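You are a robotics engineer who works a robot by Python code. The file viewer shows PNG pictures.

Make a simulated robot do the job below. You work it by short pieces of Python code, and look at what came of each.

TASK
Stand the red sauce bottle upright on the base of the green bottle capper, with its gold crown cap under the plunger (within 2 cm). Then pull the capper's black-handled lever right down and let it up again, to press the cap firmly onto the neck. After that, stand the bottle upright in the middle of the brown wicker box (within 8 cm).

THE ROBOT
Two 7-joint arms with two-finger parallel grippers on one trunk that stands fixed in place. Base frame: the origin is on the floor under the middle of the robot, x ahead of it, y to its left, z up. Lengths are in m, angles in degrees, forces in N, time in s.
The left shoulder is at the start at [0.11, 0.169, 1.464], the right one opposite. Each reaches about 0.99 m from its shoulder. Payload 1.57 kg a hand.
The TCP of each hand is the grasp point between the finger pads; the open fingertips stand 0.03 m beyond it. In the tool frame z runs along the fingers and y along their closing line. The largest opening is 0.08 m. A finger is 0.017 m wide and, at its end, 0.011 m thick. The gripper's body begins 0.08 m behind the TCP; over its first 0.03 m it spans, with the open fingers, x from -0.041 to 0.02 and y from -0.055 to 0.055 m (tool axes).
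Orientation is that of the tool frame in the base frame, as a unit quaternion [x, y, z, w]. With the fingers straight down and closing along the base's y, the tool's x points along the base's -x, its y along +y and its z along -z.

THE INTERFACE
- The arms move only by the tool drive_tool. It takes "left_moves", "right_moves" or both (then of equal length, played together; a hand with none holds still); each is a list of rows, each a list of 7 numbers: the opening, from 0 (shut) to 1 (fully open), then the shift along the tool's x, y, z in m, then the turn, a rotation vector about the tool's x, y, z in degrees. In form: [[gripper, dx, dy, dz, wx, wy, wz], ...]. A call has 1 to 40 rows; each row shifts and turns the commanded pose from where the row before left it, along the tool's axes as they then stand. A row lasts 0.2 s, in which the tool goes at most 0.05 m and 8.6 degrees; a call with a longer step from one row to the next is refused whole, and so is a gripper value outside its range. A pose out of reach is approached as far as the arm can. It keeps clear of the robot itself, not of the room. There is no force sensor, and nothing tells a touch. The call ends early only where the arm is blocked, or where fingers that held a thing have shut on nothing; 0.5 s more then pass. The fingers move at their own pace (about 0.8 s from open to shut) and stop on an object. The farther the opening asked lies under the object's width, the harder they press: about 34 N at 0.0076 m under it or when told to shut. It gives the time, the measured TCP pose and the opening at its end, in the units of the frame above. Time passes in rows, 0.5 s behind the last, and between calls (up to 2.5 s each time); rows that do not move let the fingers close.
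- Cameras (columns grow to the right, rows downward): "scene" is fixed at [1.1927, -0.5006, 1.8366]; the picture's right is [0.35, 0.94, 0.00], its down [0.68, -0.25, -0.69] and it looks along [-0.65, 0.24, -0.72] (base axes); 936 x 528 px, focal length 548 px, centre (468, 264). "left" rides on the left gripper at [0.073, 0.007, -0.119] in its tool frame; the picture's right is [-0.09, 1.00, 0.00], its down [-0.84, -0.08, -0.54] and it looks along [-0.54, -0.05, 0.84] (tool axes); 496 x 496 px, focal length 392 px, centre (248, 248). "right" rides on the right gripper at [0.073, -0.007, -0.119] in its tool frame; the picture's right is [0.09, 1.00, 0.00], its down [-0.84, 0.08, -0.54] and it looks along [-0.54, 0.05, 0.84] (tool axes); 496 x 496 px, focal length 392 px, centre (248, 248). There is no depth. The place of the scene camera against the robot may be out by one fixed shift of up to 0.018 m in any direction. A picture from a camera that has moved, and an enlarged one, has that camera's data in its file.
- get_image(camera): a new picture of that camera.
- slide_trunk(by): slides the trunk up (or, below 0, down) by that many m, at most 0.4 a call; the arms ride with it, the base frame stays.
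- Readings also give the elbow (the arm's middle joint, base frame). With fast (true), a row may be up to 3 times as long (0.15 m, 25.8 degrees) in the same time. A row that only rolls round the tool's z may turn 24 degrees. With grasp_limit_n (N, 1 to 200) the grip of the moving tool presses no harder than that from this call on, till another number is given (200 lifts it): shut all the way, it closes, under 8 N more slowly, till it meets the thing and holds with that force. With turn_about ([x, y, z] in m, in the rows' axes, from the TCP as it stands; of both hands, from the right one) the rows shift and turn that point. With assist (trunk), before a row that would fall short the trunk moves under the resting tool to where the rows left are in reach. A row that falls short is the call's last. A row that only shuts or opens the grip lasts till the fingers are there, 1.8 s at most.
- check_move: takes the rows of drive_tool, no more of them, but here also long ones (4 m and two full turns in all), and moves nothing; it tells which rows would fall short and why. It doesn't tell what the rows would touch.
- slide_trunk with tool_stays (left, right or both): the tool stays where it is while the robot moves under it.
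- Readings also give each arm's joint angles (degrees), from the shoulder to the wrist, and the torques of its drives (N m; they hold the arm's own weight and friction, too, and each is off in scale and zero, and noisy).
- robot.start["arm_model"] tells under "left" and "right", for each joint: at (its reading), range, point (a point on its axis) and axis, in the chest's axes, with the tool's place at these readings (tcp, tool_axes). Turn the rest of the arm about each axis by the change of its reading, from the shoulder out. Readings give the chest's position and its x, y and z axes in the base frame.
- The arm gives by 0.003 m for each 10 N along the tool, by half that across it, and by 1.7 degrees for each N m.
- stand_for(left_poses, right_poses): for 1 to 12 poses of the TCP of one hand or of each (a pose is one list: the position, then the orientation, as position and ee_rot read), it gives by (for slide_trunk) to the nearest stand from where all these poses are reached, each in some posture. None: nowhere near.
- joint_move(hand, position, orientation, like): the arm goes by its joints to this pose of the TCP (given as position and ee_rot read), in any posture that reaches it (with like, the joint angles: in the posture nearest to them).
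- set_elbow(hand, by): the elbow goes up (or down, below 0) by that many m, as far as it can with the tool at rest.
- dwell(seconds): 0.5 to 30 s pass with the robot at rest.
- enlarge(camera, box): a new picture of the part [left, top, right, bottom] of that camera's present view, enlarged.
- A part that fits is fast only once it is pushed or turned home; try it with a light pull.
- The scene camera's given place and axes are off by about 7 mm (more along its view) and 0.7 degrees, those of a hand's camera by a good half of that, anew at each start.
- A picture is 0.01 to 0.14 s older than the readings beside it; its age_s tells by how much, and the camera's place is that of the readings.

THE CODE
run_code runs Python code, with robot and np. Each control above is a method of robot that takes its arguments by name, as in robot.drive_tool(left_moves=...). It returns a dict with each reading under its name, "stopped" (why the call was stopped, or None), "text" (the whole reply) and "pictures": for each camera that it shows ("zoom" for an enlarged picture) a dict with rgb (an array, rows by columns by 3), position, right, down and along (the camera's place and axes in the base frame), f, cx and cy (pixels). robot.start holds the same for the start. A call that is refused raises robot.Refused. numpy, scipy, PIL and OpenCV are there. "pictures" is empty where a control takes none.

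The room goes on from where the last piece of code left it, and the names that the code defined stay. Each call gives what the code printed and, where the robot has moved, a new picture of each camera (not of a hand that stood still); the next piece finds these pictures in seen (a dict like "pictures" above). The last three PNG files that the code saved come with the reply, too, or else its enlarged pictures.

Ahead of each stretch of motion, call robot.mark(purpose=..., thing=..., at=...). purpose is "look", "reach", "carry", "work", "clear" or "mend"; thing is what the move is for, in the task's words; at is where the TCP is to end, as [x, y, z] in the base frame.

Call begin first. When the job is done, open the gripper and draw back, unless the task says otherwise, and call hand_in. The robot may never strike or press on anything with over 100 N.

Request:
begin()

```text
The code runs in /workdir/runs/start0.
clock: 0.0
left_position: [0.6544, 0.1692, 1.2114]
left_ee_rot: [0.0, 1.0, 0.0, 0.0]
left_finger_gap: 0.08
left_joint angles: [-47.1, 37.4, 29.0, 4.6, -21.3, -39.5, -19.5]
left_joint torques: [0.21, 9.52, -3.27, 2.79, 0.06, 0.04, 0.06]
left_elbow: [0.4669, 0.1081, 1.4275]
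right_position: [0.407, -0.6608, 1.1847]
right_ee_rot: [0.001, 1.0, 0.001, 0.0]
right_finger_gap: 0.08
right_joint angles: [95.3, 35.6, -23.1, 3.7, 13.4, -38.6, -44.3]
right_joint torques: [0.9, 12.04, 1.43, 3.06, 0.15, 0.02, 0.0]
right_elbow: [0.2622, -0.5241, 1.4148]
trunk travel left (down, up): [-0.778, 0.112]
chest position: [0.0046, -0.0016, 1.3788]
chest axes: [[1.0, 0.0, -0.0026], [0.0, 1.0, 0.0016], [0.0026, -0.0016, 1.0]]
at 0 s; pictures: scene, right, left
```

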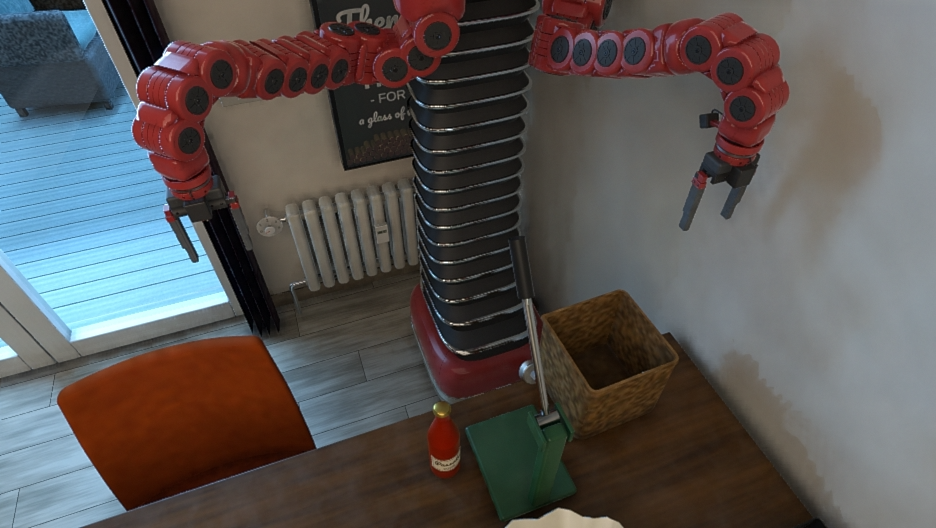

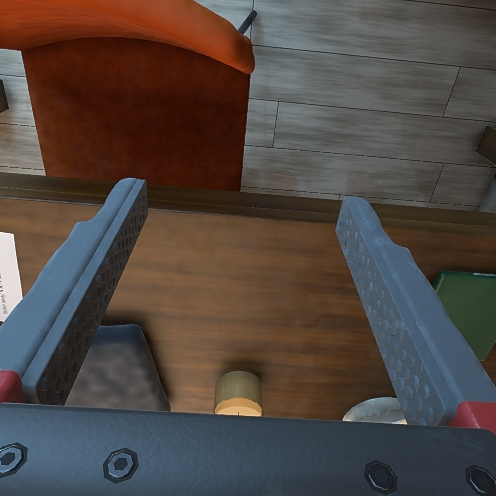

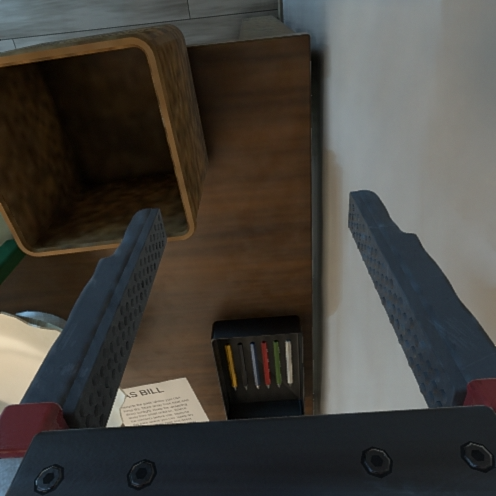

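```python
import json
from PIL import Image
print({k:(v if k not in('pictures','text') else None) for k,v in robot.start.items()})
for k,p in robot.start['pictures'].items():
    print(k,{a:b for a,b in p.items() if a!='rgb'})
z1=robot.enlarge(camera='scene',box=[400,220,700,528])
z2=robot.enlarge(camera='scene',box=[410,380,590,528])
z3=robot.enlarge(camera='scene',box=[470,330,600,460])
for z in (z1,z2,z3): print({a:(b if a!='rgb' else b.shape) for a,b in z['pictures']['zoom'].items()})
```

```text
{'stopped': None, 'text': None, 'clock': 0.0, 'left_position': [0.6544, 0.1692, 1.2114], 'left_ee_rot': [0.0, 1.0, 0.0, 0.0], 'left_finger_gap': 0.08, 'left_joint angles': [-47.1, 37.4, 29.0, 4.6, -21.3, -39.5, -19.5], 'left_joint torques': [0.21, 9.52, -3.27, 2.79, 0.06, 0.04, 0.06], 'left_elbow': [0.4669, 0.1081, 1.4275], 'right_position': [0.407, -0.6608, 1.1847], 'right_ee_rot': [0.001, 1.0, 0.001, 0.0], 'right_finger_gap': 0.08, 'right_joint angles': [95.3, 35.6, -23.1, 3.7, 13.4, -38.6, -44.3], 'right_joint torques': [0.9, 12.04, 1.43, 3.06, 0.15, 0.02, 0.0], 'right_elbow': [0.2622, -0.5241, 1.4148], 'trunk travel left (down, up)': [-0.778, 0.112], 'chest position': [0.0046, -0.0016, 1.3788], 'chest axes': [[1.0, 0.0, -0.0026], [0.0, 1.0, 0.0016], [0.0026, -0.0016, 1.0]], 'pictures': None, 'arm_model': {'left': {'at': [-47.14, 37.36, 29.04, 4.58, -21.28, -39.52, -19.54], 'range': [[-141.0, 141.0], [-24.0, 37.0], [-36.0, 36.0], [-17.0, 37.0], [-164.0, 164.0], [-39.0, 39.0], [-172.0, 172.0]], 'point': [[0.1061, 0.1717, 0.0856], [0.1681, 0.1052, -0.0601], [0.2565, 0.051, -0.0192], [0.4669, 0.1084, 0.0519], [0.5144, 0.1253, 0.0796], [0.6475, 0.1725, 0.0509], [0.6478, 0.1724, -0.0091]], 'axis': [[-0.0026, 0.0016, 1.0], [-2.199, -2.0407, -0.0025], [-0.5163, 0.554, 1.8511],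 [0.587, -3.7426, 1.2839], [-0.8254, -0.2946, -0.4815], [1.0037, -2.8271, 0.0093], [-0.0047, 0.0016, 1.0]], 'slides': [False, False, False, False, False, False, False], 'tcp': [0.6485, 0.1721, -0.1641], 'tool_axes': [[-1.0, -0.0001, -0.0047], [-0.0001, 1.0, -0.0016], [0.0047, -0.0016, -1.0]]}, 'right': {'at': [95.3, 35.56, -23.11, 3.68, 13.36, -38.57, -44.31], 'range': [[-141.0, 141.0], [-24.0, 37.0], [-36.0, 36.0], [-17.0, 37.0], [-164.0, 164.0], [-39.0, 39.0], [-172.0, 172.0]], 'point': [[0.1061, -0.167, 0.0861], [0.0984, -0.2548, -0.0642], [0.111, -0.3623, -0.0323], [0.2618, -0.5221, 0.0349], [0.2988, -0.5583, 0.0601], [0.3997, -0.6572, 0.0266], [0.4, -0.6573, -0.0334]], 'axis': [[0.0026, -0.0016, -1.0], [-2.9871, 0.2773, -0.0083], [-0.048, -0.5744, -1.9151], [-3.0139, -2.4973, 0.8246], [0.6416, -0.6296, 0.4381], [-2.0996, -2.1429, -0.0049], [0.0044, -0.002, -1.0]], 'slides': [False, False, False, False, False, False, False], 'tcp': [0.4007, -0.6576, -0.1884], 'tool_axes': [[-1.0, 0.0018, -0.0044], [0.0018, 1.0, -0.002], [0.0044, -0.002, -1.0]]}}}
scene {'position': array([ 1.1927, -0.5006,  1.8366]), 'right': array([0.3507, 0.9365, 0.    ]), 'down': array([ 0.6754, -0.253 , -0.6927]), 'along': array([-0.6487,  0.243 , -0.7212]), 'f': 548.0, 'cx': 468.0, 'cy': 264.0, 'age_s': 0.046}
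right {'position': array([ 0.3341, -0.6691,  1.304 ]), 'right': array([-0.0913,  0.9958,  0.0025]), 'down': array([0.8376, 0.0755, 0.541 ]), 'along': array([ 0.5386,  0.0514, -0.8411]), 'f': 392.2, 'cx': 248.0, 'cy': 248.0, 'age_s': 0.038}
left {'position': array([0.5818, 0.1754, 1.3306]), 'right': array([0.0917, 0.9958, 0.0025]), 'down': array([ 0.8366, -0.0784,  0.5421]), 'along': array([ 0.5401, -0.0476, -0.8402]), 'f': 392.2, 'cx': 248.0, 'cy': 248.0, 'age_s': 0.033}
{'position': array([ 1.1927, -0.5006,  1.8366]), 'right': array([0.3507, 0.9365, 0.    ]), 'down': array([ 0.6754, -0.253 , -0.6927]), 'along': array([-0.6487,  0.243 , -0.7212]), 'f': 939.4, 'cx': 327.4, 'cy': 75.4, 'age_s': 0.046, 'rgb': (528, 936, 3)}
{'position': array([ 1.1927, -0.5006,  1.8366]), 'right': array([0.3507, 0.9365, 0.    ]), 'down': array([ 0.6754, -0.253 , -0.6927]), 'along': array([-0.6487,  0.243 , -0.7212]), 'f': 1954.9, 'cx': 353.8, 'cy': -413.8, 'age_s': 0.046, 'rgb': (528, 936, 3)}
{'position': array([ 1.1927, -0.5006,  1.8366]), 'right': array([0.3507, 0.9365, 0.    ]), 'down': array([ 0.6754, -0.253 , -0.6927]), 'along': array([-0.6487,  0.243 , -0.7212]), 'f': 2225.6, 'cx': 195.9, 'cy': -268.1, 'age_s': 0.046, 'rgb': (528, 936, 3)}
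at 0 s; pictures: 002_zoom.png, 003_zoom.png, 004_zoom.png
```

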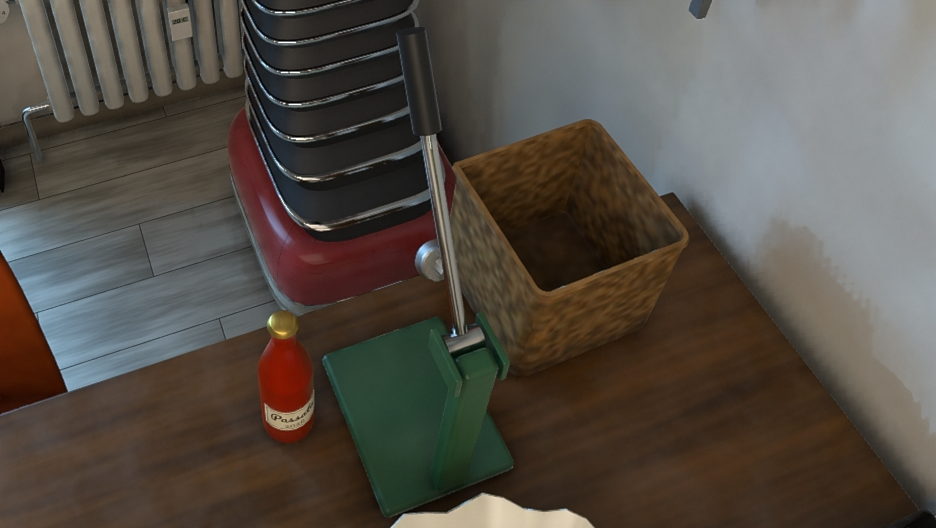

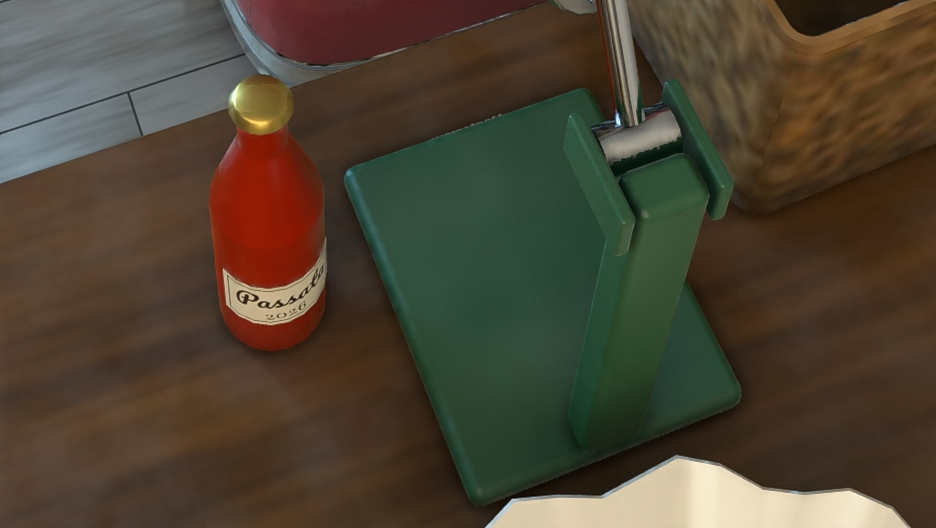

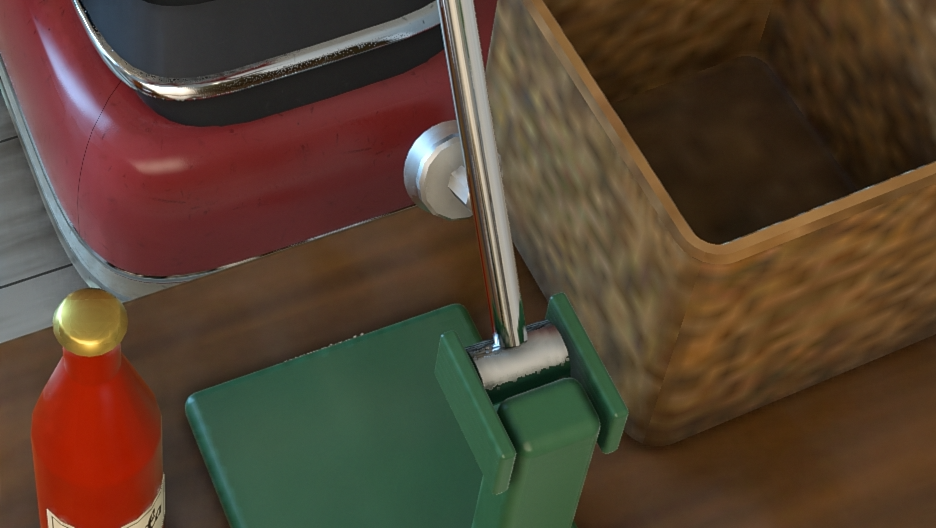

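```python
import cv2
P0=robot.start['pictures']
def ray(p,u,v):
    d=np.array(p['along'])+np.array(p['right'])*(u-p['cx'])/p['f']+np.array(p['down'])*(v-p['cy'])/p['f']
    return np.array(p['position']),d/np.linalg.norm(d)
def onz(p,u,v,z):
    o,d=ray(p,u,v); return o+d*(z-o[2])/d[2]
def tri(*obs):
    A=np.zeros((3,3));b=np.zeros(3);R=[ray(*o) for o in obs]
    for o,d in R:
        M=np.eye(3)-np.outer(d,d);A+=M;b+=M@o
    x=np.linalg.solve(A,b)
    return x.round(4),[round(float(np.linalg.norm(np.cross(x-o,d))),4) for o,d in R]
def proj(p,X):
    X=np.array(X,float)-np.array(p['position']);z=X@np.array(p['along'])
    return np.stack([p['cx']+p['f']*(X@np.array(p['right']))/z,p['cy']+p['f']*(X@np.array(p['down']))/z],-1)
def zoom(c,box):
    return robot.enlarge(camera=c,box=box)['pictures']['zoom']
Z1,Z2,Z3=[z['pictures']['zoom'] for z in (z1,z2,z3)]
ZL=zoom('left',[0,0,330,330]); ZR=zoom('right',[380,220,496,400]); Z4=zoom('scene',[470,225,570,335])
```

```text
at 0 s; pictures: 005_zoom.png, 006_zoom.png, 007_zoom.png
```

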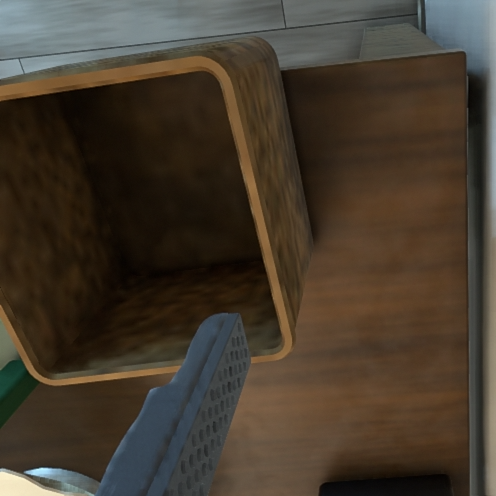

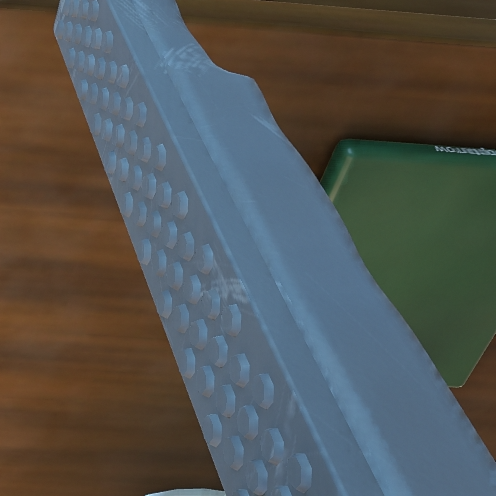

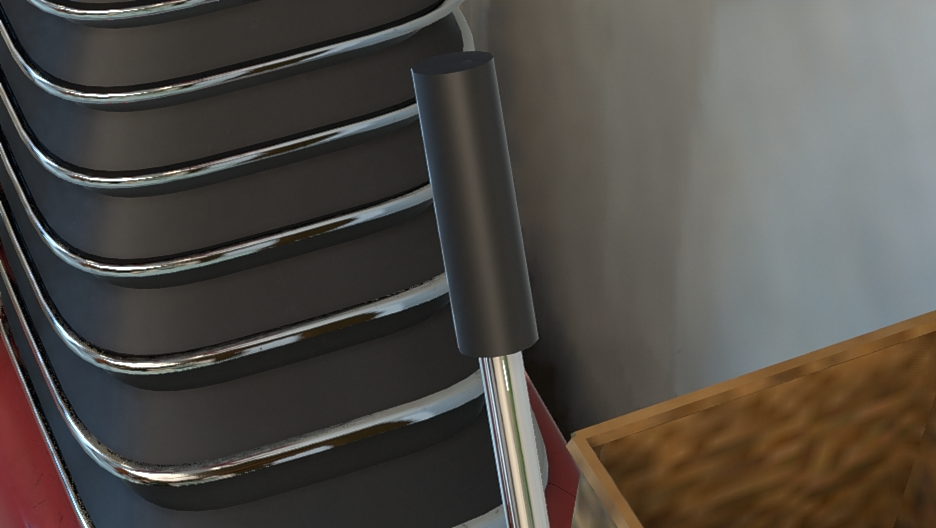

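```python
S=P0['scene'];L=P0['left'];R=P0['right']
print('table corner',tri((ZL,465,52),(Z1,673,193)))
print('rim near-left',tri((ZL,222,62),(Z1,592,120)))
print('rim far-left',tri((ZL,290,354),(Z1,688,240)))
print('rim far-right',tri((ZL,40,381),(Z1,546,298)))
for zt in (0.72,0.74,0.76):
    print(zt)
    print(' base corners',[onz(Z2,u,v,zt+0.012).round(3) for u,v in [(346,172),(586,88),(741,392),(478,499)]])
    print(' bottle bottom',onz(Z2,273,312,zt).round(3))
    print(' table edge',onz(S,80,528,zt).round(3),onz(Z1,673,193,zt).round(3),onz(R,150,209,zt).round(3),onz(R,490,236,zt).round(3),onz(L,190,46,zt).round(3))
```

```text
table corner (array([0.6239, 0.2422, 0.7696]), [0.0103, 0.0103])
rim near-left (array([0.5986, 0.0819, 0.9584]), [0.0109, 0.0109])
rim far-left (array([0.7882, 0.0882, 0.9627]), [0.0111, 0.0111])
rim far-right (array([ 0.7968, -0.0997,  0.9625]), [0.0078, 0.0078])
0.72
 base corners [array([ 0.66 , -0.306,  0.732]), array([ 0.66 , -0.145,  0.732]), array([ 0.863, -0.145,  0.732]), array([ 0.864, -0.306,  0.732])]
 bottle bottom [ 0.722 -0.375  0.72 ]
 table edge [ 0.588 -1.074  0.72 ] [0.591 0.268 0.72 ] [ 0.646 -0.803  0.72 ] [ 0.646 -0.216  0.72 ] [0.634 0.091 0.72 ]
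0.74
 base corners [array([ 0.67 , -0.31 ,  0.752]), array([ 0.669, -0.152,  0.752]), array([ 0.869, -0.151,  0.752]), array([ 0.87 , -0.309,  0.752])]
 bottle bottom [ 0.73  -0.377  0.74 ]
 table edge [ 0.598 -1.064  0.74 ] [0.602 0.254 0.74 ] [ 0.635 -0.798  0.74 ] [ 0.635 -0.232  0.74 ] [0.632 0.094 0.74 ]
0.76
 base corners [array([ 0.68 , -0.313,  0.772]), array([ 0.679, -0.158,  0.772]), array([ 0.875, -0.158,  0.772]), array([ 0.876, -0.313,  0.772])]
 bottle bottom [ 0.739 -0.379  0.76 ]
 table edge [ 0.609 -1.054  0.76 ] [0.613 0.24  0.76 ] [ 0.625 -0.794  0.76 ] [ 0.624 -0.247  0.76 ] [0.631 0.097 0.76 ]
at 0 s; pictures: none, as the robot has not moved
```

```python
ZA=zoom('scene',[660,150,790,240]); ZB=zoom('scene',[150,180,290,270])
for z,t in((ZA,robot.start['left_position']),(ZB,robot.start['right_position'])):
    t=np.array(t)
    for s in(-1,1): print(proj(z,t+[0,s*0.0455,-0.03]).round(1))
```

```text
[267.7 445.4]
[513.8 376. ]
[341.1 471.6]
[658.4 396.1]
at 0 s; pictures: 008_zoom.png, 009_zoom.png
```

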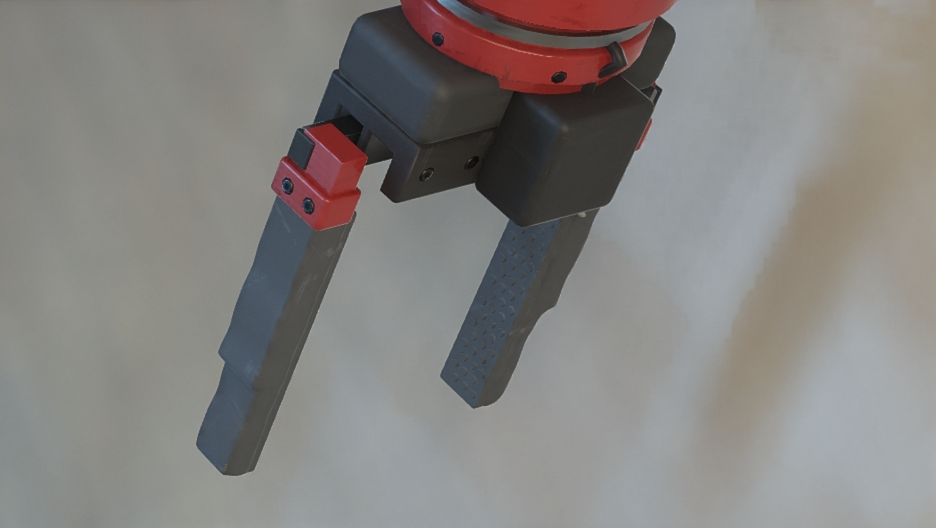

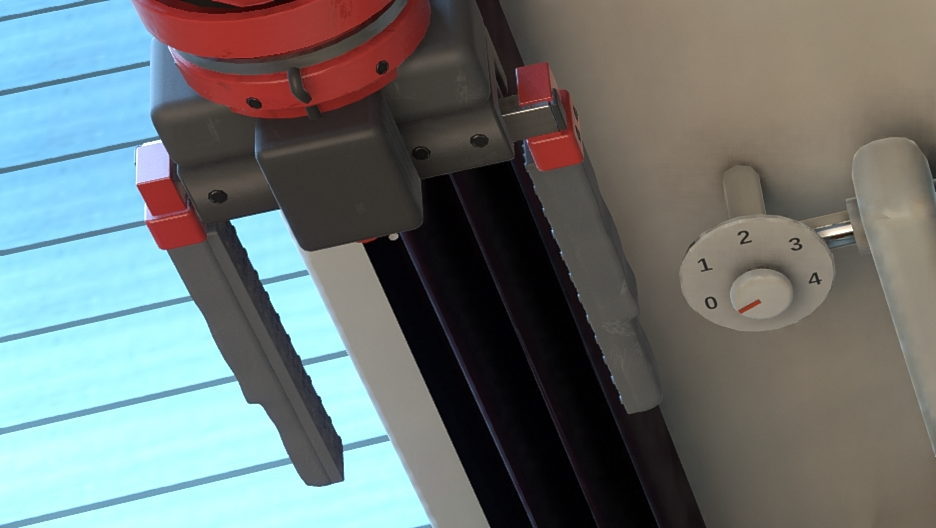

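```python
ZC=zoom('right',[100,150,400,260]); ZD=zoom('left',[110,160,410,270])
def crop(p,box,s,name):
    im=Image.fromarray(p['rgb']).crop(box).resize(((box[2]-box[0])*s,(box[3]-box[1])*s),Image.BICUBIC); im.save(name)
ZC1=zoom('right',[90,160,173,243]);ZC2=zoom('right',[320,180,403,263]);ZD1=zoom('left',[110,190,193,273]);ZD2=zoom('left',[330,170,413,253])
Image.fromarray(np.vstack([np.hstack([ZC1['rgb'],ZC2['rgb']]),np.hstack([ZD1['rgb'],ZD2['rgb']])])).save('f.png')
for z,t,s in((ZC1,'right',-1),(ZC2,'right',1),(ZD1,'left',-1),(ZD2,'left',1)):
    t=np.array(robot.start[t+'_position'])
    print([proj(z,t+[dx,s*0.04,-0.03]).round(1) for dx in(-0.0085,0.0085)])
```

```text
[array([385.5,  94.2]), array([394.3, 316.6])]
[array([172.2,  72.6]), array([119. , 284.5])]
[array([239.5,   5.1]), array([292.1, 217.9])]
[array([89.5, 23.6]), array([ 79.6, 246.7])]
at 0 s; pictures: f.png
```

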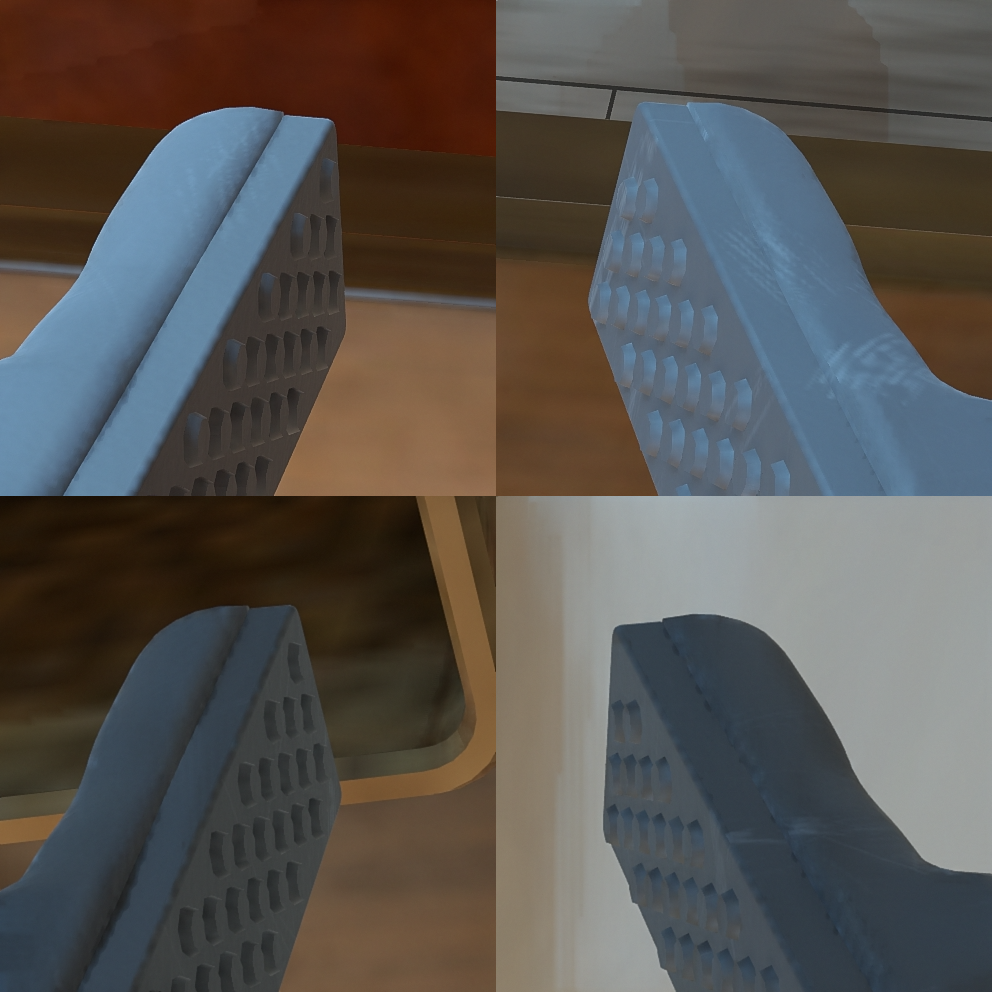

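```python
from scipy.optimize import least_squares
from scipy.spatial.transform import Rotation as Rot, Slerp
np.set_printoptions(precision=4,suppress=True,linewidth=160)
def corr(p,c):
    M=np.array([p['right'],p['down'],p['along']],float).T
    U,_,Vt=np.linalg.svd(M);M=U@Vt
    M2=M@Rot.from_rotvec(c[3:]).as_matrix()
    return dict(position=np.array(p['position'])+M@c[:3],right=M2[:,0],down=M2[:,1],along=M2[:,2],f=p['f'],cx=p['cx'],cy=p['cy'],rgb=p.get('rgb'))
tl=np.array(robot.start['left_position']);tr=np.array(robot.start['right_position'])
def tip(t,sx,sy): return t+[sx*0.0085,sy*0.04,-0.03]
KN=[('scene',ZA,441,376,tip(tl,-1,1),4),('scene',ZA,474,408,tip(tl,1,1),4),('scene',ZA,254,470,tip(tl,1,-1),4),
    ('scene',ZB,343,479,tip(tr,1,-1),4),('scene',ZB,342,447,tip(tr,-1,-1),4),('scene',ZB,628,414,tip(tr,1,1),4),
    ('right',ZC1,335,119,tip(tr,-1,-1),8),('right',ZC1,346,330,tip(tr,1,-1),8),('right',ZC2,140,101,tip(tr,-1,1),8),('right',ZC2,92,310,tip(tr,1,1),8),
    ('left',ZD1,296,108,tip(tl,-1,-1),8),('left',ZD1,342,304,tip(tl,1,-1),8),('left',ZD2,117,128,tip(tl,-1,1),8),('left',ZD2,108,342,tip(tl,1,1),8)]
OB=[('tc','left',ZL,465,52,2),('tc','scene',Z1,673,193,2),
    ('b1','left',ZL,222,62,3),('b1','scene',Z1,592,120,3),
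    ('b2','left',ZL,290,354,3),('b2','scene',Z1,688,240,3),
    ('b3','left',ZL,40,381,3),('b3','scene',Z1,546,298,3),
    ('e1','scene',S,80,528,1),('e2','scene',Z2,0,184,3),('e3','right',R,150,209,1),('e4','right',R,490,236,1),('e5','left',ZL,285,70,2),
    ('w1','scene',Z1,915,505,3),('w2','left',ZL,468,480,2)]
def cons(X):
    r=[]
    zt=X['tc'][2]
    for k in('e1','e2','e3','e4','e5','w1','w2'): r.append((X[k][2]-zt)/0.0005)
    d=X['e1']-X['tc'];d/=np.linalg.norm(d);n=np.cross(d,[0,0,1])
    for k in('e2','e3','e4','e5'): r.append((X[k]-X['tc'])@n/0.001)
    for k in('w1','w2'): r.append((X[k]-X['tc'])@d/0.002)
    r+=[(X['b1'][2]-X['b2'][2])/0.001,(X['b3'][2]-X['b2'][2])/0.001]
    return r
CAMS=['scene','left','right']
SIG={'scene':[.012]*3+[.009]*3,'left':[.003]*3+[.006]*3,'right':[.003]*3+[.006]*3}
def bundle(OB,KN,cons):
    names=sorted({o[0] for o in OB}); x0=[np.zeros(18)]
    for n in names:
        o=[o for o in OB if o[0]==n][0]; x0.append(onz(o[2],o[3],o[4],0.8))
    def un(x): return {c:x[6*i:6*i+6] for i,c in enumerate(CAMS)},{n:x[18+3*i:21+3*i] for i,n in enumerate(names)}
    def f(x):
        C,X=un(x);r=[]
        for c in CAMS:r+=list(C[c]/SIG[c])
        for c,p,u,v,Xk,s in KN:r+=list((proj(corr(p,C[c]),Xk)-[u,v])/s)
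        for n,c,p,u,v,s in OB:r+=list((proj(corr(p,C[c]),X[n])-[u,v])/s)
        return np.array(r+cons(X))
    s=least_squares(f,np.concatenate(x0));print('cost',s.cost,'max',abs(s.fun).max());return (*un(s.x),s)
C,X,s=bundle(OB,KN,cons)
print(C);print(X);print(s.fun.round(1))
```

```text
cost 10.208350177703496 max 1.797327039036819
{'scene': array([ 0.0047, -0.0014, -0.0091, -0.0008,  0.004 , -0.0043]), 'left': array([-0.003 , -0.0054, -0.0036,  0.0066,  0.0006, -0.0007]), 'right': array([ 0.0025, -0.0022,  0.0021, -0.0023,  0.0013, -0.0007])}
{'b1': array([0.5971, 0.0875, 0.9616]), 'b2': array([0.7868, 0.0937, 0.9616]), 'b3': array([ 0.7939, -0.0951,  0.9616]), 'e1': array([ 0.6202, -1.0443,  0.7665]), 'e2': array([ 0.62  , -0.4971,  0.7665]), 'e3': array([ 0.6202, -0.7882,  0.7665]), 'e4': array([ 0.6201, -0.2504,  0.7665]), 'e5': array([0.6202, 0.095 , 0.7665]), 'tc': array([0.6202, 0.2489, 0.7665]), 'w1': array([1.0768, 0.2492, 0.7665]), 'w2': array([1.1062, 0.2489, 0.7665])}
[ 0.4 -0.1 -0.8 -0.1  0.4 -0.5 -1.  -1.8 -1.2  1.1  0.1 -0.1  0.8 -0.7  0.7 -0.4  0.2 -0.1 -0.7 -0.3 -0.1  0.1  1.1 -0.3  0.5  0.7  0.3 -0.9 -1.   0.5  0.2
 -0.5  0.3  1.2  0.1 -0.7 -0.5 -0.2 -0.3 -0.5 -0.   0.5  0.2 -0.1 -0.1 -0.1  0.3 -0.2 -0.5  0.  -0.2 -0.2  0.7  0.4 -0.3 -0.2  0.5 -0.   0.4  0.3 -0.7 -0.3
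 -0.1 -0.3  0.1  0.4 -0.   0.  -0.   0.3  0.   0.  -0.2  0.2  0.  -0.  -0.   0.1 -0.  -0.  -0.   0.  -0.   0.2  0.   0.2  0.  -0.1  0.   0.   0. ]
at 0 s; pictures: none, as the robot has not moved
```

```python
Z5=zoom('scene',[400,395,500,483]); Z6=zoom('scene',[500,395,600,483]); Z7=zoom('scene',[470,440,600,528])
cs=lambda p:corr(p,C['scene'])
zt=0.7665
print([onz(cs(Z2),u,v,zt+0.012) for u,v in [(346,172),(586,88),(741,392),(478,499)]])
```

```text
[array([ 0.6888, -0.3053,  0.7785]), array([ 0.688 , -0.1498,  0.7785]), array([ 0.8835, -0.1492,  0.7785]), array([ 0.8849, -0.3046,  0.7785])]
at 0 s; pictures: 016_zoom.png, 017_zoom.png, 018_zoom.png
```

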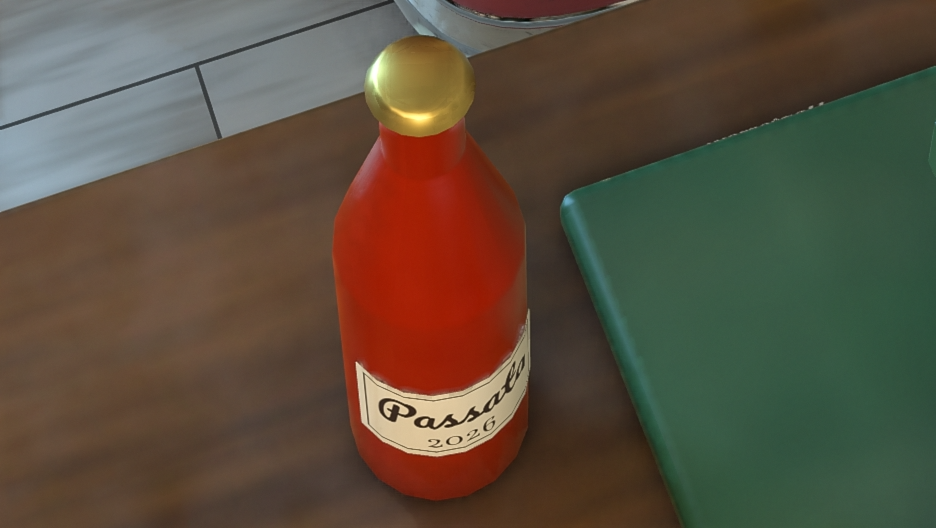

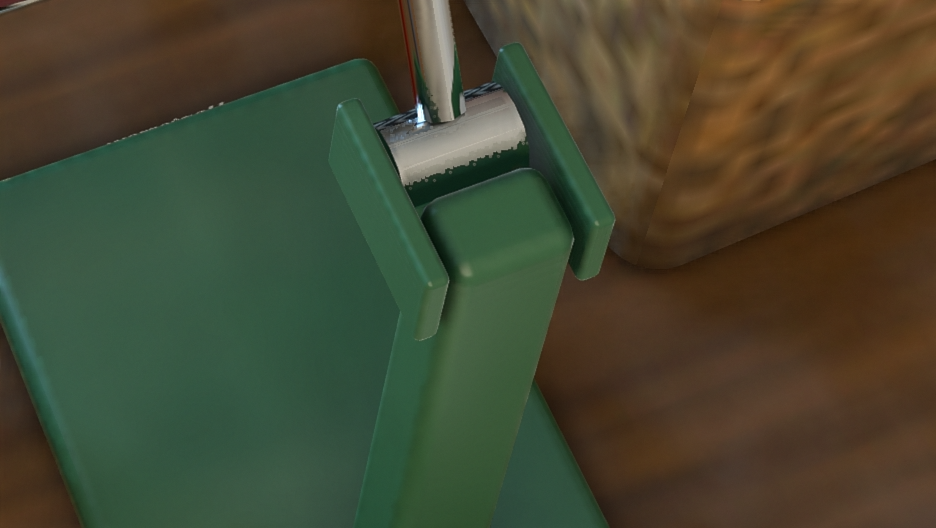

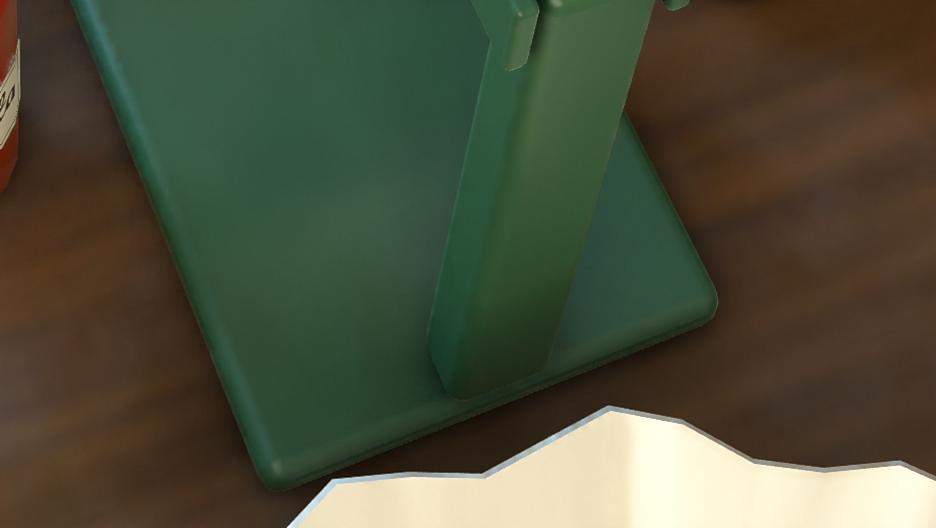

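```python
def ony(p,u,v,y):
    o,d=ray(p,u,v); return o+d*(y-o[1])/d[1]
yc=-0.2272
print('col foot',onz(cs(Z7),450,400,zt+.012),onz(cs(Z7),550,367,zt+.012),onz(cs(Z7),426,340,zt+.012))
for y in (yc-0.002,yc,yc+0.002):
    print('y',y)
    print(' coltop',ony(cs(Z6),497,218,y))
    pv=ony(cs(Z6),455,148,y);print(' pivot',pv)
    a=ony(cs(Z4),453,63,y);b=ony(cs(Z4),498,342,y);pl=ony(cs(Z3),458,173,y)
    for n,q in(('end',a),('hstart',b),('plunger',pl)):
        d=q-pv;print(' ',n,q,np.linalg.norm(d),np.degrees(np.arctan2(d[2],-d[0])))
bb=onz(cs(Z5),440,432,zt);print('bottle',bb)
o,d=ray(cs(Z5),419,80)
t=((bb-o)[:2]@d[:2])/(d[:2]@d[:2]);print('cap',o+t*d,t,'capdia',110/Z5['f']*((o+t*d-o)@cs(Z5)['along']))
print('dia',178/Z5['f']*((bb-o)@cs(Z5)['along']))
def circ(c,r,n=60):
    a=np.linspace(0,2*np.pi,n);return np.array(c)+r*np.stack([np.cos(a),np.sin(a),0*a],1)
def draw(p,curves,name,col=(0,255,255)):
    im=np.ascontiguousarray(p['rgb']).copy()
    for c in curves:
        q=proj(p,c);cv2.polylines(im,[(q*16).astype(np.int32)],False,col,1,cv2.LINE_AA,4)
    Image.fromarray(im).save(name)
draw(cs(Z5),[circ(bb+[0,0,h],r) for h,r in((0,.03),(0.035,.03),(.075,.03),(.115,.03),(.15,.013),(.175,.015))],'b.png')
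```

```text
col foot [ 0.8822 -0.2435  0.7785] [ 0.884  -0.2093  0.7785] [ 0.8626 -0.2427  0.7785]
y -0.22920000000000001
 coltop [ 0.8752 -0.2292  1.058 ]
 pivot [ 0.852  -0.2292  1.0538]
  end [ 0.69   -0.2292  1.3025] 0.2967797568785041 56.91143149974346
  hstart [ 0.7371 -0.2292  1.226 ] 0.20694600435896662 56.29163267710389
  plunger [ 0.7872 -0.2292  1.0934] 0.07598344544551862 31.435269939891462
y -0.2272
 coltop [ 0.8728 -0.2272  1.0521]
 pivot [ 0.8494 -0.2272  1.0479]
  end [ 0.6862 -0.2272  1.2984] 0.29898744153132106 56.91143149974348
  hstart [ 0.7337 -0.2272  1.2214] 0.2084854338759605 56.291632677103856
  plunger [ 0.7841 -0.2272  1.0879] 0.07654867094520412 31.43526993989133
y -0.2252
 coltop [ 0.8704 -0.2252  1.0463]
 pivot [ 0.8468 -0.2252  1.0421]
  end [ 0.6824 -0.2252  1.2944] 0.30119512618413813 56.911431499743465
  hstart [ 0.7303 -0.2252  1.2168] 0.21002486339295473 56.29163267710388
  plunger [ 0.781  -0.2252  1.0823] 0.07711389644488996 31.43526993989143
bottle [ 0.7474 -0.3709  0.7665]
cap [ 0.7474 -0.3712  1.0015] 0.9646310563491485 capdia 0.03117687584221847
dia 0.059632565935525
at 0 s; pictures: b.png
```

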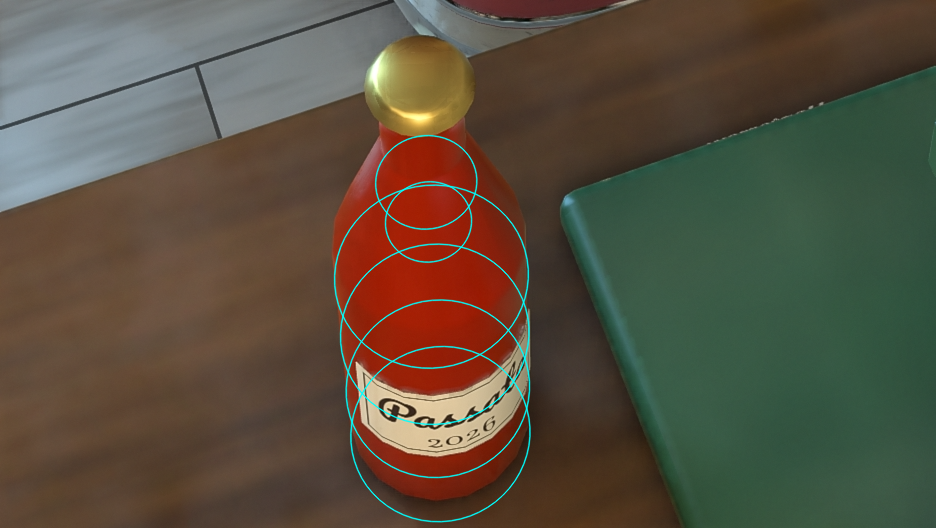

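```python
bb=onz(cs(Z5),439,411,zt);print(bb)
draw(cs(Z5),[circ(bb+[0,0,h],r) for h,r in((0,.0295),(0.03,.0305),(.072,.0305),(.125,.03),(.18,.0128),(.216,.0155),(.224,.013))],'b.png')
AM=robot.start['arm_model']
def fk(hand,q,chest=None):
    m=AM[hand];chest=np.array(robot.start['chest position'] if chest is None else chest)
    Rm=np.array(robot.start['chest axes']).T;t=chest.copy();pts=[]
    for i in range(7):
        p=np.array(m['point'][i]);pts.append(Rm@p+t)
        Ri=Rot.from_rotvec(np.array(m['axis'][i])*np.radians(q[i]-m['at'][i])).as_matrix()
        t=t+Rm@(p-Ri@p);Rm=Rm@Ri
    return Rm@np.array(m['tcp'])+t,Rm@np.array(m['tool_axes']).T,np.array(pts)
def ori(pitch,yaw,roll=0):
    return Rot.from_euler('z',yaw,degrees=True)*Rot.from_euler('y',pitch-90,degrees=True)*Rot.from_quat([0,1,0,0])*Rot.from_euler('z',roll,degrees=True)
def ik(hand,p,Rr,q0,dz=0):
    ch=np.array(robot.start['chest position'])+[0,0,dz];rg=np.array(AM[hand]['range'])
    q0=np.clip(q0,rg[:,0]+.1,rg[:,1]-.1);w=np.linalg.norm(AM[hand]['axis'],axis=1)
    def f(q):
        a,b,_=fk(hand,q,ch)
        return np.r_[(a-p)*1000,np.degrees((Rot.from_matrix(b)*Rr.inv()).as_rotvec())*3,(q-q0)*w*0.01]
    s=least_squares(f,q0,bounds=(rg[:,0],rg[:,1]));return s.x,np.linalg.norm(s.fun[:6]),fk(hand,s.x,ch)[2]
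print(fk('right',AM['right']['at'])[0])
PV=np.array([0.849,yc,1.048])
def hp(ang,r=0.255): return PV+r*np.array([-np.cos(np.radians(ang)),0,np.sin(np.radians(ang))])
RP=[([0.74,-0.37,0.87],ori(35,45)),([0.779,yc,0.882],ori(35,45)),([0.779,yc,0.975],ori(35,45)),([0.62,-0.15,1.19],ori(35,20)),([0.695,0,1.19],ori(35,15)),([0.695,0,0.97],ori(35,15))]
LP=[(hp(a),ori(a+25,0)) for a in(57,30,0,-5)]
for dz in(0,-0.1,-0.2):
    print('dz',dz)
    for h,PP in(('right',RP),('left',LP)):
        q=np.array(AM[h]['at'])
        for p,o in PP:
            q,e,pts=ik(h,np.array(p),o,q,dz);print(h,np.round(p,3),q.round(0),round(e,1),'elbow',pts[3].round(2),'wrist',pts[5].round(2))
fl=lambda PP:[list(map(float,p))+list(map(float,o.as_quat())) for p,o in PP]
print(robot.stand_for(left_poses=fl(LP),right_poses=fl(RP))['text'])
```

```text
[ 0.7405 -0.3689  0.7665]
[ 0.4048 -0.6589  1.1883]
dz 0
right [ 0.74 -0.37  0.87] [ 40.  17.   0.   6.  52. -22. -98.] 54.7 elbow [ 0.41 -0.39  1.12] wrist [ 0.57 -0.44  1.03]
right [ 0.779 -0.227  0.882] [ 27.  17.   0.   6.  54. -20. -90.] 36.8 elbow [ 0.45 -0.32  1.12] wrist [ 0.62 -0.32  1.03]
right [ 0.779 -0.227  0.975] [ 27.  21.   1.   5.  56. -24. -86.] 3.9 elbow [ 0.47 -0.34  1.17] wrist [ 0.65 -0.35  1.1 ]
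right [ 0.62 -0.15  1.19] [ 65.  25. -36.  15.  19. -39. -16.] 117.1 elbow [ 0.44 -0.31  1.29] wrist [ 0.61 -0.29  1.38]
right [0.695 0.    1.19 ] [ 41.  37. -36.   1.  15. -19.  15.] 68.2 elbow [ 0.46 -0.15  1.4 ] wrist [ 0.61 -0.06  1.34]
right [0.695 0.    0.97 ] [  35.   20.  -36.  -17. -143.  -19.  143.] 14.0 elbow [ 0.46 -0.12  1.24] wrist [ 0.53 -0.04  1.08]
left [ 0.71  -0.227  1.262] [-43.  33.   3.   8.  -6. -37.  32.] 58.4 elbow [ 0.45 -0.07  1.4 ] wrist [ 0.61 -0.17  1.45]
left [ 0.628 -0.227  1.176] [-17.  31. -26.   6. -31. -33.  59.] 0.0 elbow [ 0.39 -0.07  1.35] wrist [ 0.5  -0.23  1.35]
left [ 0.594 -0.227  1.048] [ -16.   18.  -34.   -1. -101.  -28.  105.] 0.0 elbow [ 0.31 -0.08  1.22] wrist [ 0.4  -0.23  1.14]
left [ 0.595 -0.227  1.026] [ -20.   16.  -31.   -1. -111.  -28.  112.] 0.0 elbow [ 0.31 -0.08  1.19] wrist [ 0.39 -0.23  1.1 ]
dz -0.1
right [ 0.74 -0.37  0.87] [ 41.  21.   1.   5.  55. -26. -93.] 21.4 elbow [ 0.42 -0.42  1.08] wrist [ 0.59 -0.47  1.  ]
right [ 0.779 -0.227  0.882] [ 27.  21.   1.   5.  56. -24. -85.] 1.9 elbow [ 0.47 -0.34  1.08] wrist [ 0.65 -0.35  1.01]
right [ 0.779 -0.227  0.975] [  9.  21.  16.  11.  67. -30. -67.] 0.0 elbow [ 0.46 -0.32  1.1 ] wrist [ 0.65 -0.35  1.1 ]
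right [ 0.62 -0.15  1.19] [ -2.  26.  36.  32. 103. -37.  36.] 0.0 elbow [ 0.39 -0.35  1.2 ] wrist [ 0.45 -0.21  1.31]
right [0.695 0.    1.19 ] [-39.  23.  35.  27.  56. -39.  23.] 0.0 elbow [ 0.44 -0.15  1.17] wrist [ 0.52 -0.05  1.31]
right [0.695 0.    0.97 ] [-35.  11.  29.  29.  38. -30.  34.] 0.0 elbow [ 0.4  -0.18  1.03] wrist [ 0.52 -0.05  1.09]
left [ 0.71  -0.227  1.262] [-43.  36.   3.   8.  -8. -38.  31.] 79.1 elbow [ 0.44 -0.06  1.36] wrist [ 0.58 -0.16  1.43]
left [ 0.628 -0.227  1.176] [-22.  35. -21.   6. -22. -36.  53.] 0.0 elbow [ 0.39 -0.08  1.32] wrist [ 0.5  -0.23  1.35]
left [ 0.594 -0.227  1.048] [-17.  29. -36.  -6. -69. -27. 112.] 0.0 elbow [ 0.31 -0.09  1.24] wrist [ 0.4  -0.23  1.14]
left [ 0.595 -0.227  1.026] [-18.  27. -35.  -7. -82. -28. 121.] 0.0 elbow [ 0.32 -0.09  1.21] wrist [ 0.39 -0.23  1.1 ]
dz -0.2
right [ 0.74 -0.37  0.87] [ 41.  24.   1.   5.  55. -30. -86.] 0.5 elbow [ 0.44 -0.43  1.04] wrist [ 0.61 -0.49  0.99]
right [ 0.779 -0.227  0.882] [ 48.  27. -14.   0.  50. -21. -81.] 0.0 elbow [ 0.48 -0.37  1.08] wrist [ 0.65 -0.35  1.01]
right [ 0.779 -0.227  0.975] [ 51.  31. -17.  -1.  54. -22. -73.] 0.0 elbow [ 0.47 -0.37  1.16] wrist [ 0.65 -0.35  1.1 ]
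right [ 0.62 -0.15  1.19] [ 75.  37. -36.  21.  43. -39.  24.] 28.7 elbow [ 0.41 -0.35  1.2 ] wrist [ 0.48 -0.23  1.34]
right [0.695 0.    1.19 ] [ 42.  37. -36.  17.   4. -39.  26.] 16.7 elbow [ 0.46 -0.16  1.2 ] wrist [ 0.54 -0.05  1.33]
right [0.695 0.    0.97 ] [ -1.  17. -26.  32. -47. -39. -37.] 0.0 elbow [0.4  0.04 0.97] wrist [ 0.52 -0.05  1.09]
left [ 0.71  -0.227  1.262] [-43.  37.   2.  11. -11. -39.  29.] 114.0 elbow [ 0.43 -0.07  1.26] wrist [ 0.56 -0.15  1.38]
left [ 0.628 -0.227  1.176] [-61.  37.   5.   9. -34. -39.  27.] 0.0 elbow [ 0.36 -0.14  1.26] wrist [ 0.5  -0.23  1.35]
left [ 0.594 -0.227  1.048] [-72.  20.   6.  27. -55. -38.  15.] 0.0 elbow [ 0.3  -0.18  0.98] wrist [ 0.4  -0.23  1.14]
left [ 0.595 -0.227  1.026] [-73.  18.   6.  27. -55. -36.  19.] 0.0 elbow [ 0.3  -0.16  0.95] wrist [ 0.39 -0.23  1.1 ]
by: None
at 0 s; pictures: scene, b.png
```

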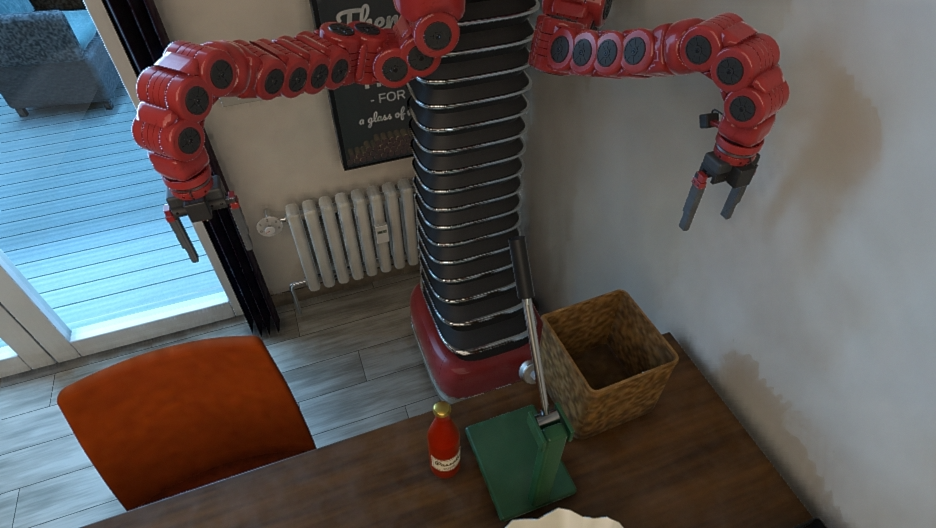

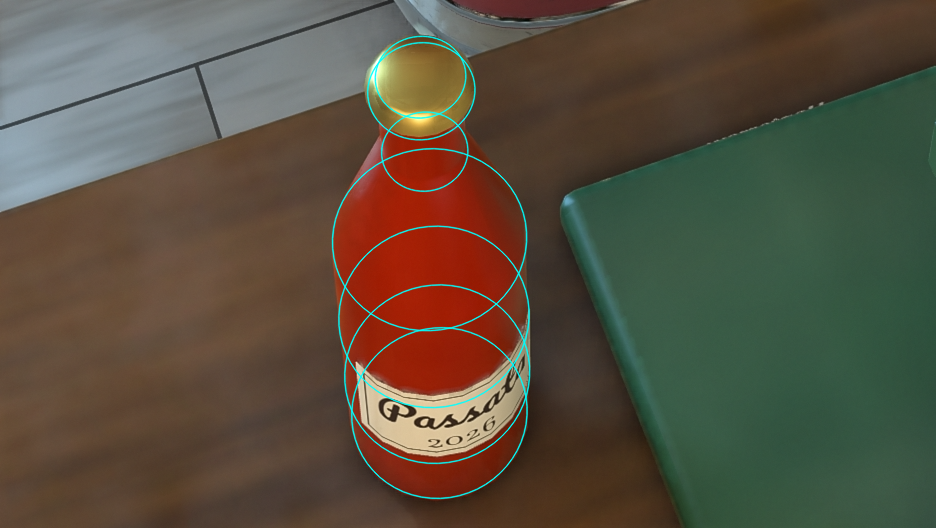

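```python
def lori(ang,a,beta):
    # grip on the handle: a = angle between fingers and handle, beta = roll about the handle
    return Rot.from_euler('y',ang,degrees=True)*Rot.from_euler('x',-beta,degrees=True)*ori(a,0)
print(lori(0,30,60).as_matrix())
for dz in(-0.1,-0.15,-0.2):
    for a in(5,15,25,35):
        for beta in(0,30,60,90):
            q=np.array(AM['left']['at']);es=[];qs=[]
            for ang in(57,40,20,0,-5):
                q,e,pts=ik('left',hp(ang,0.265),lori(ang,a,beta),q,dz);es.append(round(e));qs.append(q.round(0))
            if max(es)<3: print(dz,a,beta,es,qs[0],qs[3],pts[3].round(2),pts[5].round(2))
    for pitch in(15,25,35):
        for yaw in(25,35,45):
            q=np.array(AM['right']['at']);es=[]
            for p in([0.74,-0.369,0.865],[0.779,yc,0.877],[0.779,yc,0.975]):
                q,e,pts=ik('right',np.array(p),ori(pitch,yaw if p[1]>-0.3 else 10),q,dz);es.append(round(e))
            print('  R',dz,pitch,yaw,es,q.round(0),pts[3].round(2),pts[5].round(2))
```

```text
[[-0.5    0.     0.866]
 [-0.75   0.5   -0.433]
 [-0.433 -0.866 -0.25 ]]
  R -0.1 15 25 [0, 0, 0] [ 69.  17. -28.   3.  47. -13. -89.] [ 0.41 -0.36  1.08] [ 0.59 -0.31  1.03]
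  R -0.1 15 35 [0, 1, 0] [  -5.   23.   25.   -5.   98.  -27. -122.] [ 0.46 -0.29  1.14] [ 0.61 -0.35  1.03]
  R -0.1 15 45 [0, 19, 0] [   9.   21.   17.    2.   91.  -28. -105.] [ 0.46 -0.33  1.1 ] [ 0.63 -0.37  1.03]
  R -0.1 25 25 [0, 0, 0] [ 71.  17. -34.   7.  12. -17. -55.] [ 0.41 -0.33  1.1 ] [ 0.6  -0.31  1.07]
  R -0.1 25 35 [0, 0, 0] [ 63.  21. -25.   4.  40. -18. -73.] [ 0.44 -0.37  1.12] [ 0.62 -0.34  1.07]
  R -0.1 25 45 [0, 10, 0] [  8.  20.  17.   7.  80. -29. -82.] [ 0.45 -0.33  1.09] [ 0.64 -0.37  1.07]
  R -0.1 35 25 [0, 0, 0] [ 67.  21. -34.   6.   6. -18. -39.] [ 0.43 -0.33  1.14] [ 0.62 -0.3   1.1 ]
  R -0.1 35 35 [0, 0, 0] [ 62.  22. -27.   6.  24. -21. -55.] [ 0.45 -0.35  1.14] [ 0.63 -0.33  1.1 ]
  R -0.1 35 45 [0, 3, 0] [  9.  21.  15.  11.  67. -30. -67.] [ 0.46 -0.32  1.1 ] [ 0.65 -0.35  1.1 ]
  R -0.15 15 25 [0, 0, 0] [ 70.  10. -36.  15.   7. -24. -66.] [ 0.4  -0.27  1.02] [ 0.59 -0.31  1.03]
  R -0.15 15 35 [0, 0, 0] [ 68.  19. -28.   6.  44. -19. -76.] [ 0.42 -0.37  1.05] [ 0.61 -0.35  1.03]
  R -0.15 15 45 [0, 3, 0] [  2.  22.  22.   4.  93. -30. -94.] [ 0.45 -0.32  1.07] [ 0.63 -0.37  1.03]
  R -0.15 25 25 [0, 0, 0] [ 73.  21. -36.   5.  17. -16. -46.] [ 0.42 -0.35  1.1 ] [ 0.6  -0.31  1.07]
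  R -0.15 25 35 [0, 0, 0] [ 68.  22. -30.   6.  31. -20. -60.] [ 0.43 -0.36  1.09] [ 0.62 -0.34  1.07]
  R -0.15 25 45 [0, 0, 0] [ 57.  24. -20.   4.  51. -23. -76.] [ 0.45 -0.39  1.1 ] [ 0.64 -0.37  1.07]
  R -0.15 35 25 [0, 0, 0] [ 69.  24. -36.   6.  10. -19. -32.] [ 0.43 -0.33  1.13] [ 0.62 -0.3   1.1 ]
  R -0.15 35 35 [0, 0, 0] [ 64.  24. -30.   6.  24. -22. -48.] [ 0.44 -0.35  1.12] [ 0.63 -0.33  1.1 ]
  R -0.15 35 45 [0, 0, 0] [ 56.  25. -21.   6.  38. -25. -62.] [ 0.46 -0.37  1.12] [ 0.65 -0.35  1.1 ]
  R -0.2 15 25 [0, 0, 0] [ 76.  22. -36.   4.  34. -13. -59.] [ 0.41 -0.37  1.06] [ 0.59 -0.31  1.03]
  R -0.2 15 35 [0, 0, 0] [ 71.  21. -31.   7.  39. -20. -65.] [ 0.42 -0.37  1.03] [ 0.61 -0.35  1.03]
  R -0.2 15 45 [0, 0, 0] [ 61.  24. -22.   5.  59. -23. -78.] [ 0.44 -0.39  1.04] [ 0.63 -0.37  1.03]
  R -0.2 25 25 [0, 0, 0] [ 73.  27. -36.   3.  29. -15. -41.] [ 0.42 -0.36  1.11] [ 0.6  -0.31  1.07]
  R -0.2 25 35 [0, 0, 0] [ 69.  24. -32.   7.  32. -21. -52.] [ 0.43 -0.37  1.07] [ 0.62 -0.34  1.07]
  R -0.2 25 45 [0, 0, 0] [ 60.  25. -23.   6.  47. -24. -64.] [ 0.45 -0.38  1.07] [ 0.64 -0.37  1.07]
  R -0.2 35 25 [0, 0, 0] [ 70.  28. -36.   6.  17. -20. -27.] [ 0.43 -0.34  1.12] [ 0.62 -0.3   1.1 ]
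  R -0.2 35 35 [0, 0, 0] [ 65.  27. -30.   7.  28. -24. -42.] [ 0.44 -0.36  1.1 ] [ 0.63 -0.33  1.1 ]
  R -0.2 35 45 [0, 0, 0] [ 57.  27. -23.   7.  40. -27. -55.] [ 0.46 -0.37  1.1 ] [ 0.65 -0.35  1.1 ]
at 0 s; pictures: none, as the robot has not moved
```

```python
for h,dzs,betas in(('left',(0,-0.05,-0.1),(0,45,90)),('right',(0,-0.05,-0.1,-0.15),(0,))):
  for dz in dzs:
    for a in(0,10,20,30,40):
        for beta in betas:
            q=np.array(AM[h]['at']);es=[];qs=[]
            for ang in(57,40,20,0,-5):
                q,e,pts=ik(h,hp(ang,0.265),lori(ang,a,beta),q,dz);es.append(round(e));qs.append(q.round(0))
            if max(es)<15: print(h,dz,a,beta,es,qs[0],qs[3],pts[3].round(2),pts[5].round(2))
```

```text
left 0 0 0 [11, 0, 0, 0, 0] [-48.  33.   1.   8. -23. -34.  33.] [-80.  10.   6.  15. -80. -25.  89.] [ 0.23 -0.1   1.05] [ 0.37 -0.23  1.01]
left 0 0 45 [11, 0, 0, 0, 0] [-48.  33.   1.   8. -23. -34.  78.] [-80.  10.   6.  15. -80. -25. 134.] [ 0.23 -0.1   1.05] [ 0.37 -0.23  1.01]
left 0 10 45 [14, 0, 0, 0, 0] [-45.  33.   3.   8. -12. -35.  76.] [ -12.   14.  -32.   -7. -134.  -31.  172.] [ 0.3  -0.06  1.14] [ 0.37 -0.2   1.03]
left -0.05 10 90 [6, 0, 0, 0, 0] [-45.  35.   2.   8. -14. -35. 120.] [ -51.   10.  -15.   19. -102.  -17.  157.] [ 0.23 -0.07  0.98] [ 0.37 -0.19  1.01]
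at 0 s; pictures: none, as the robot has not moved
```

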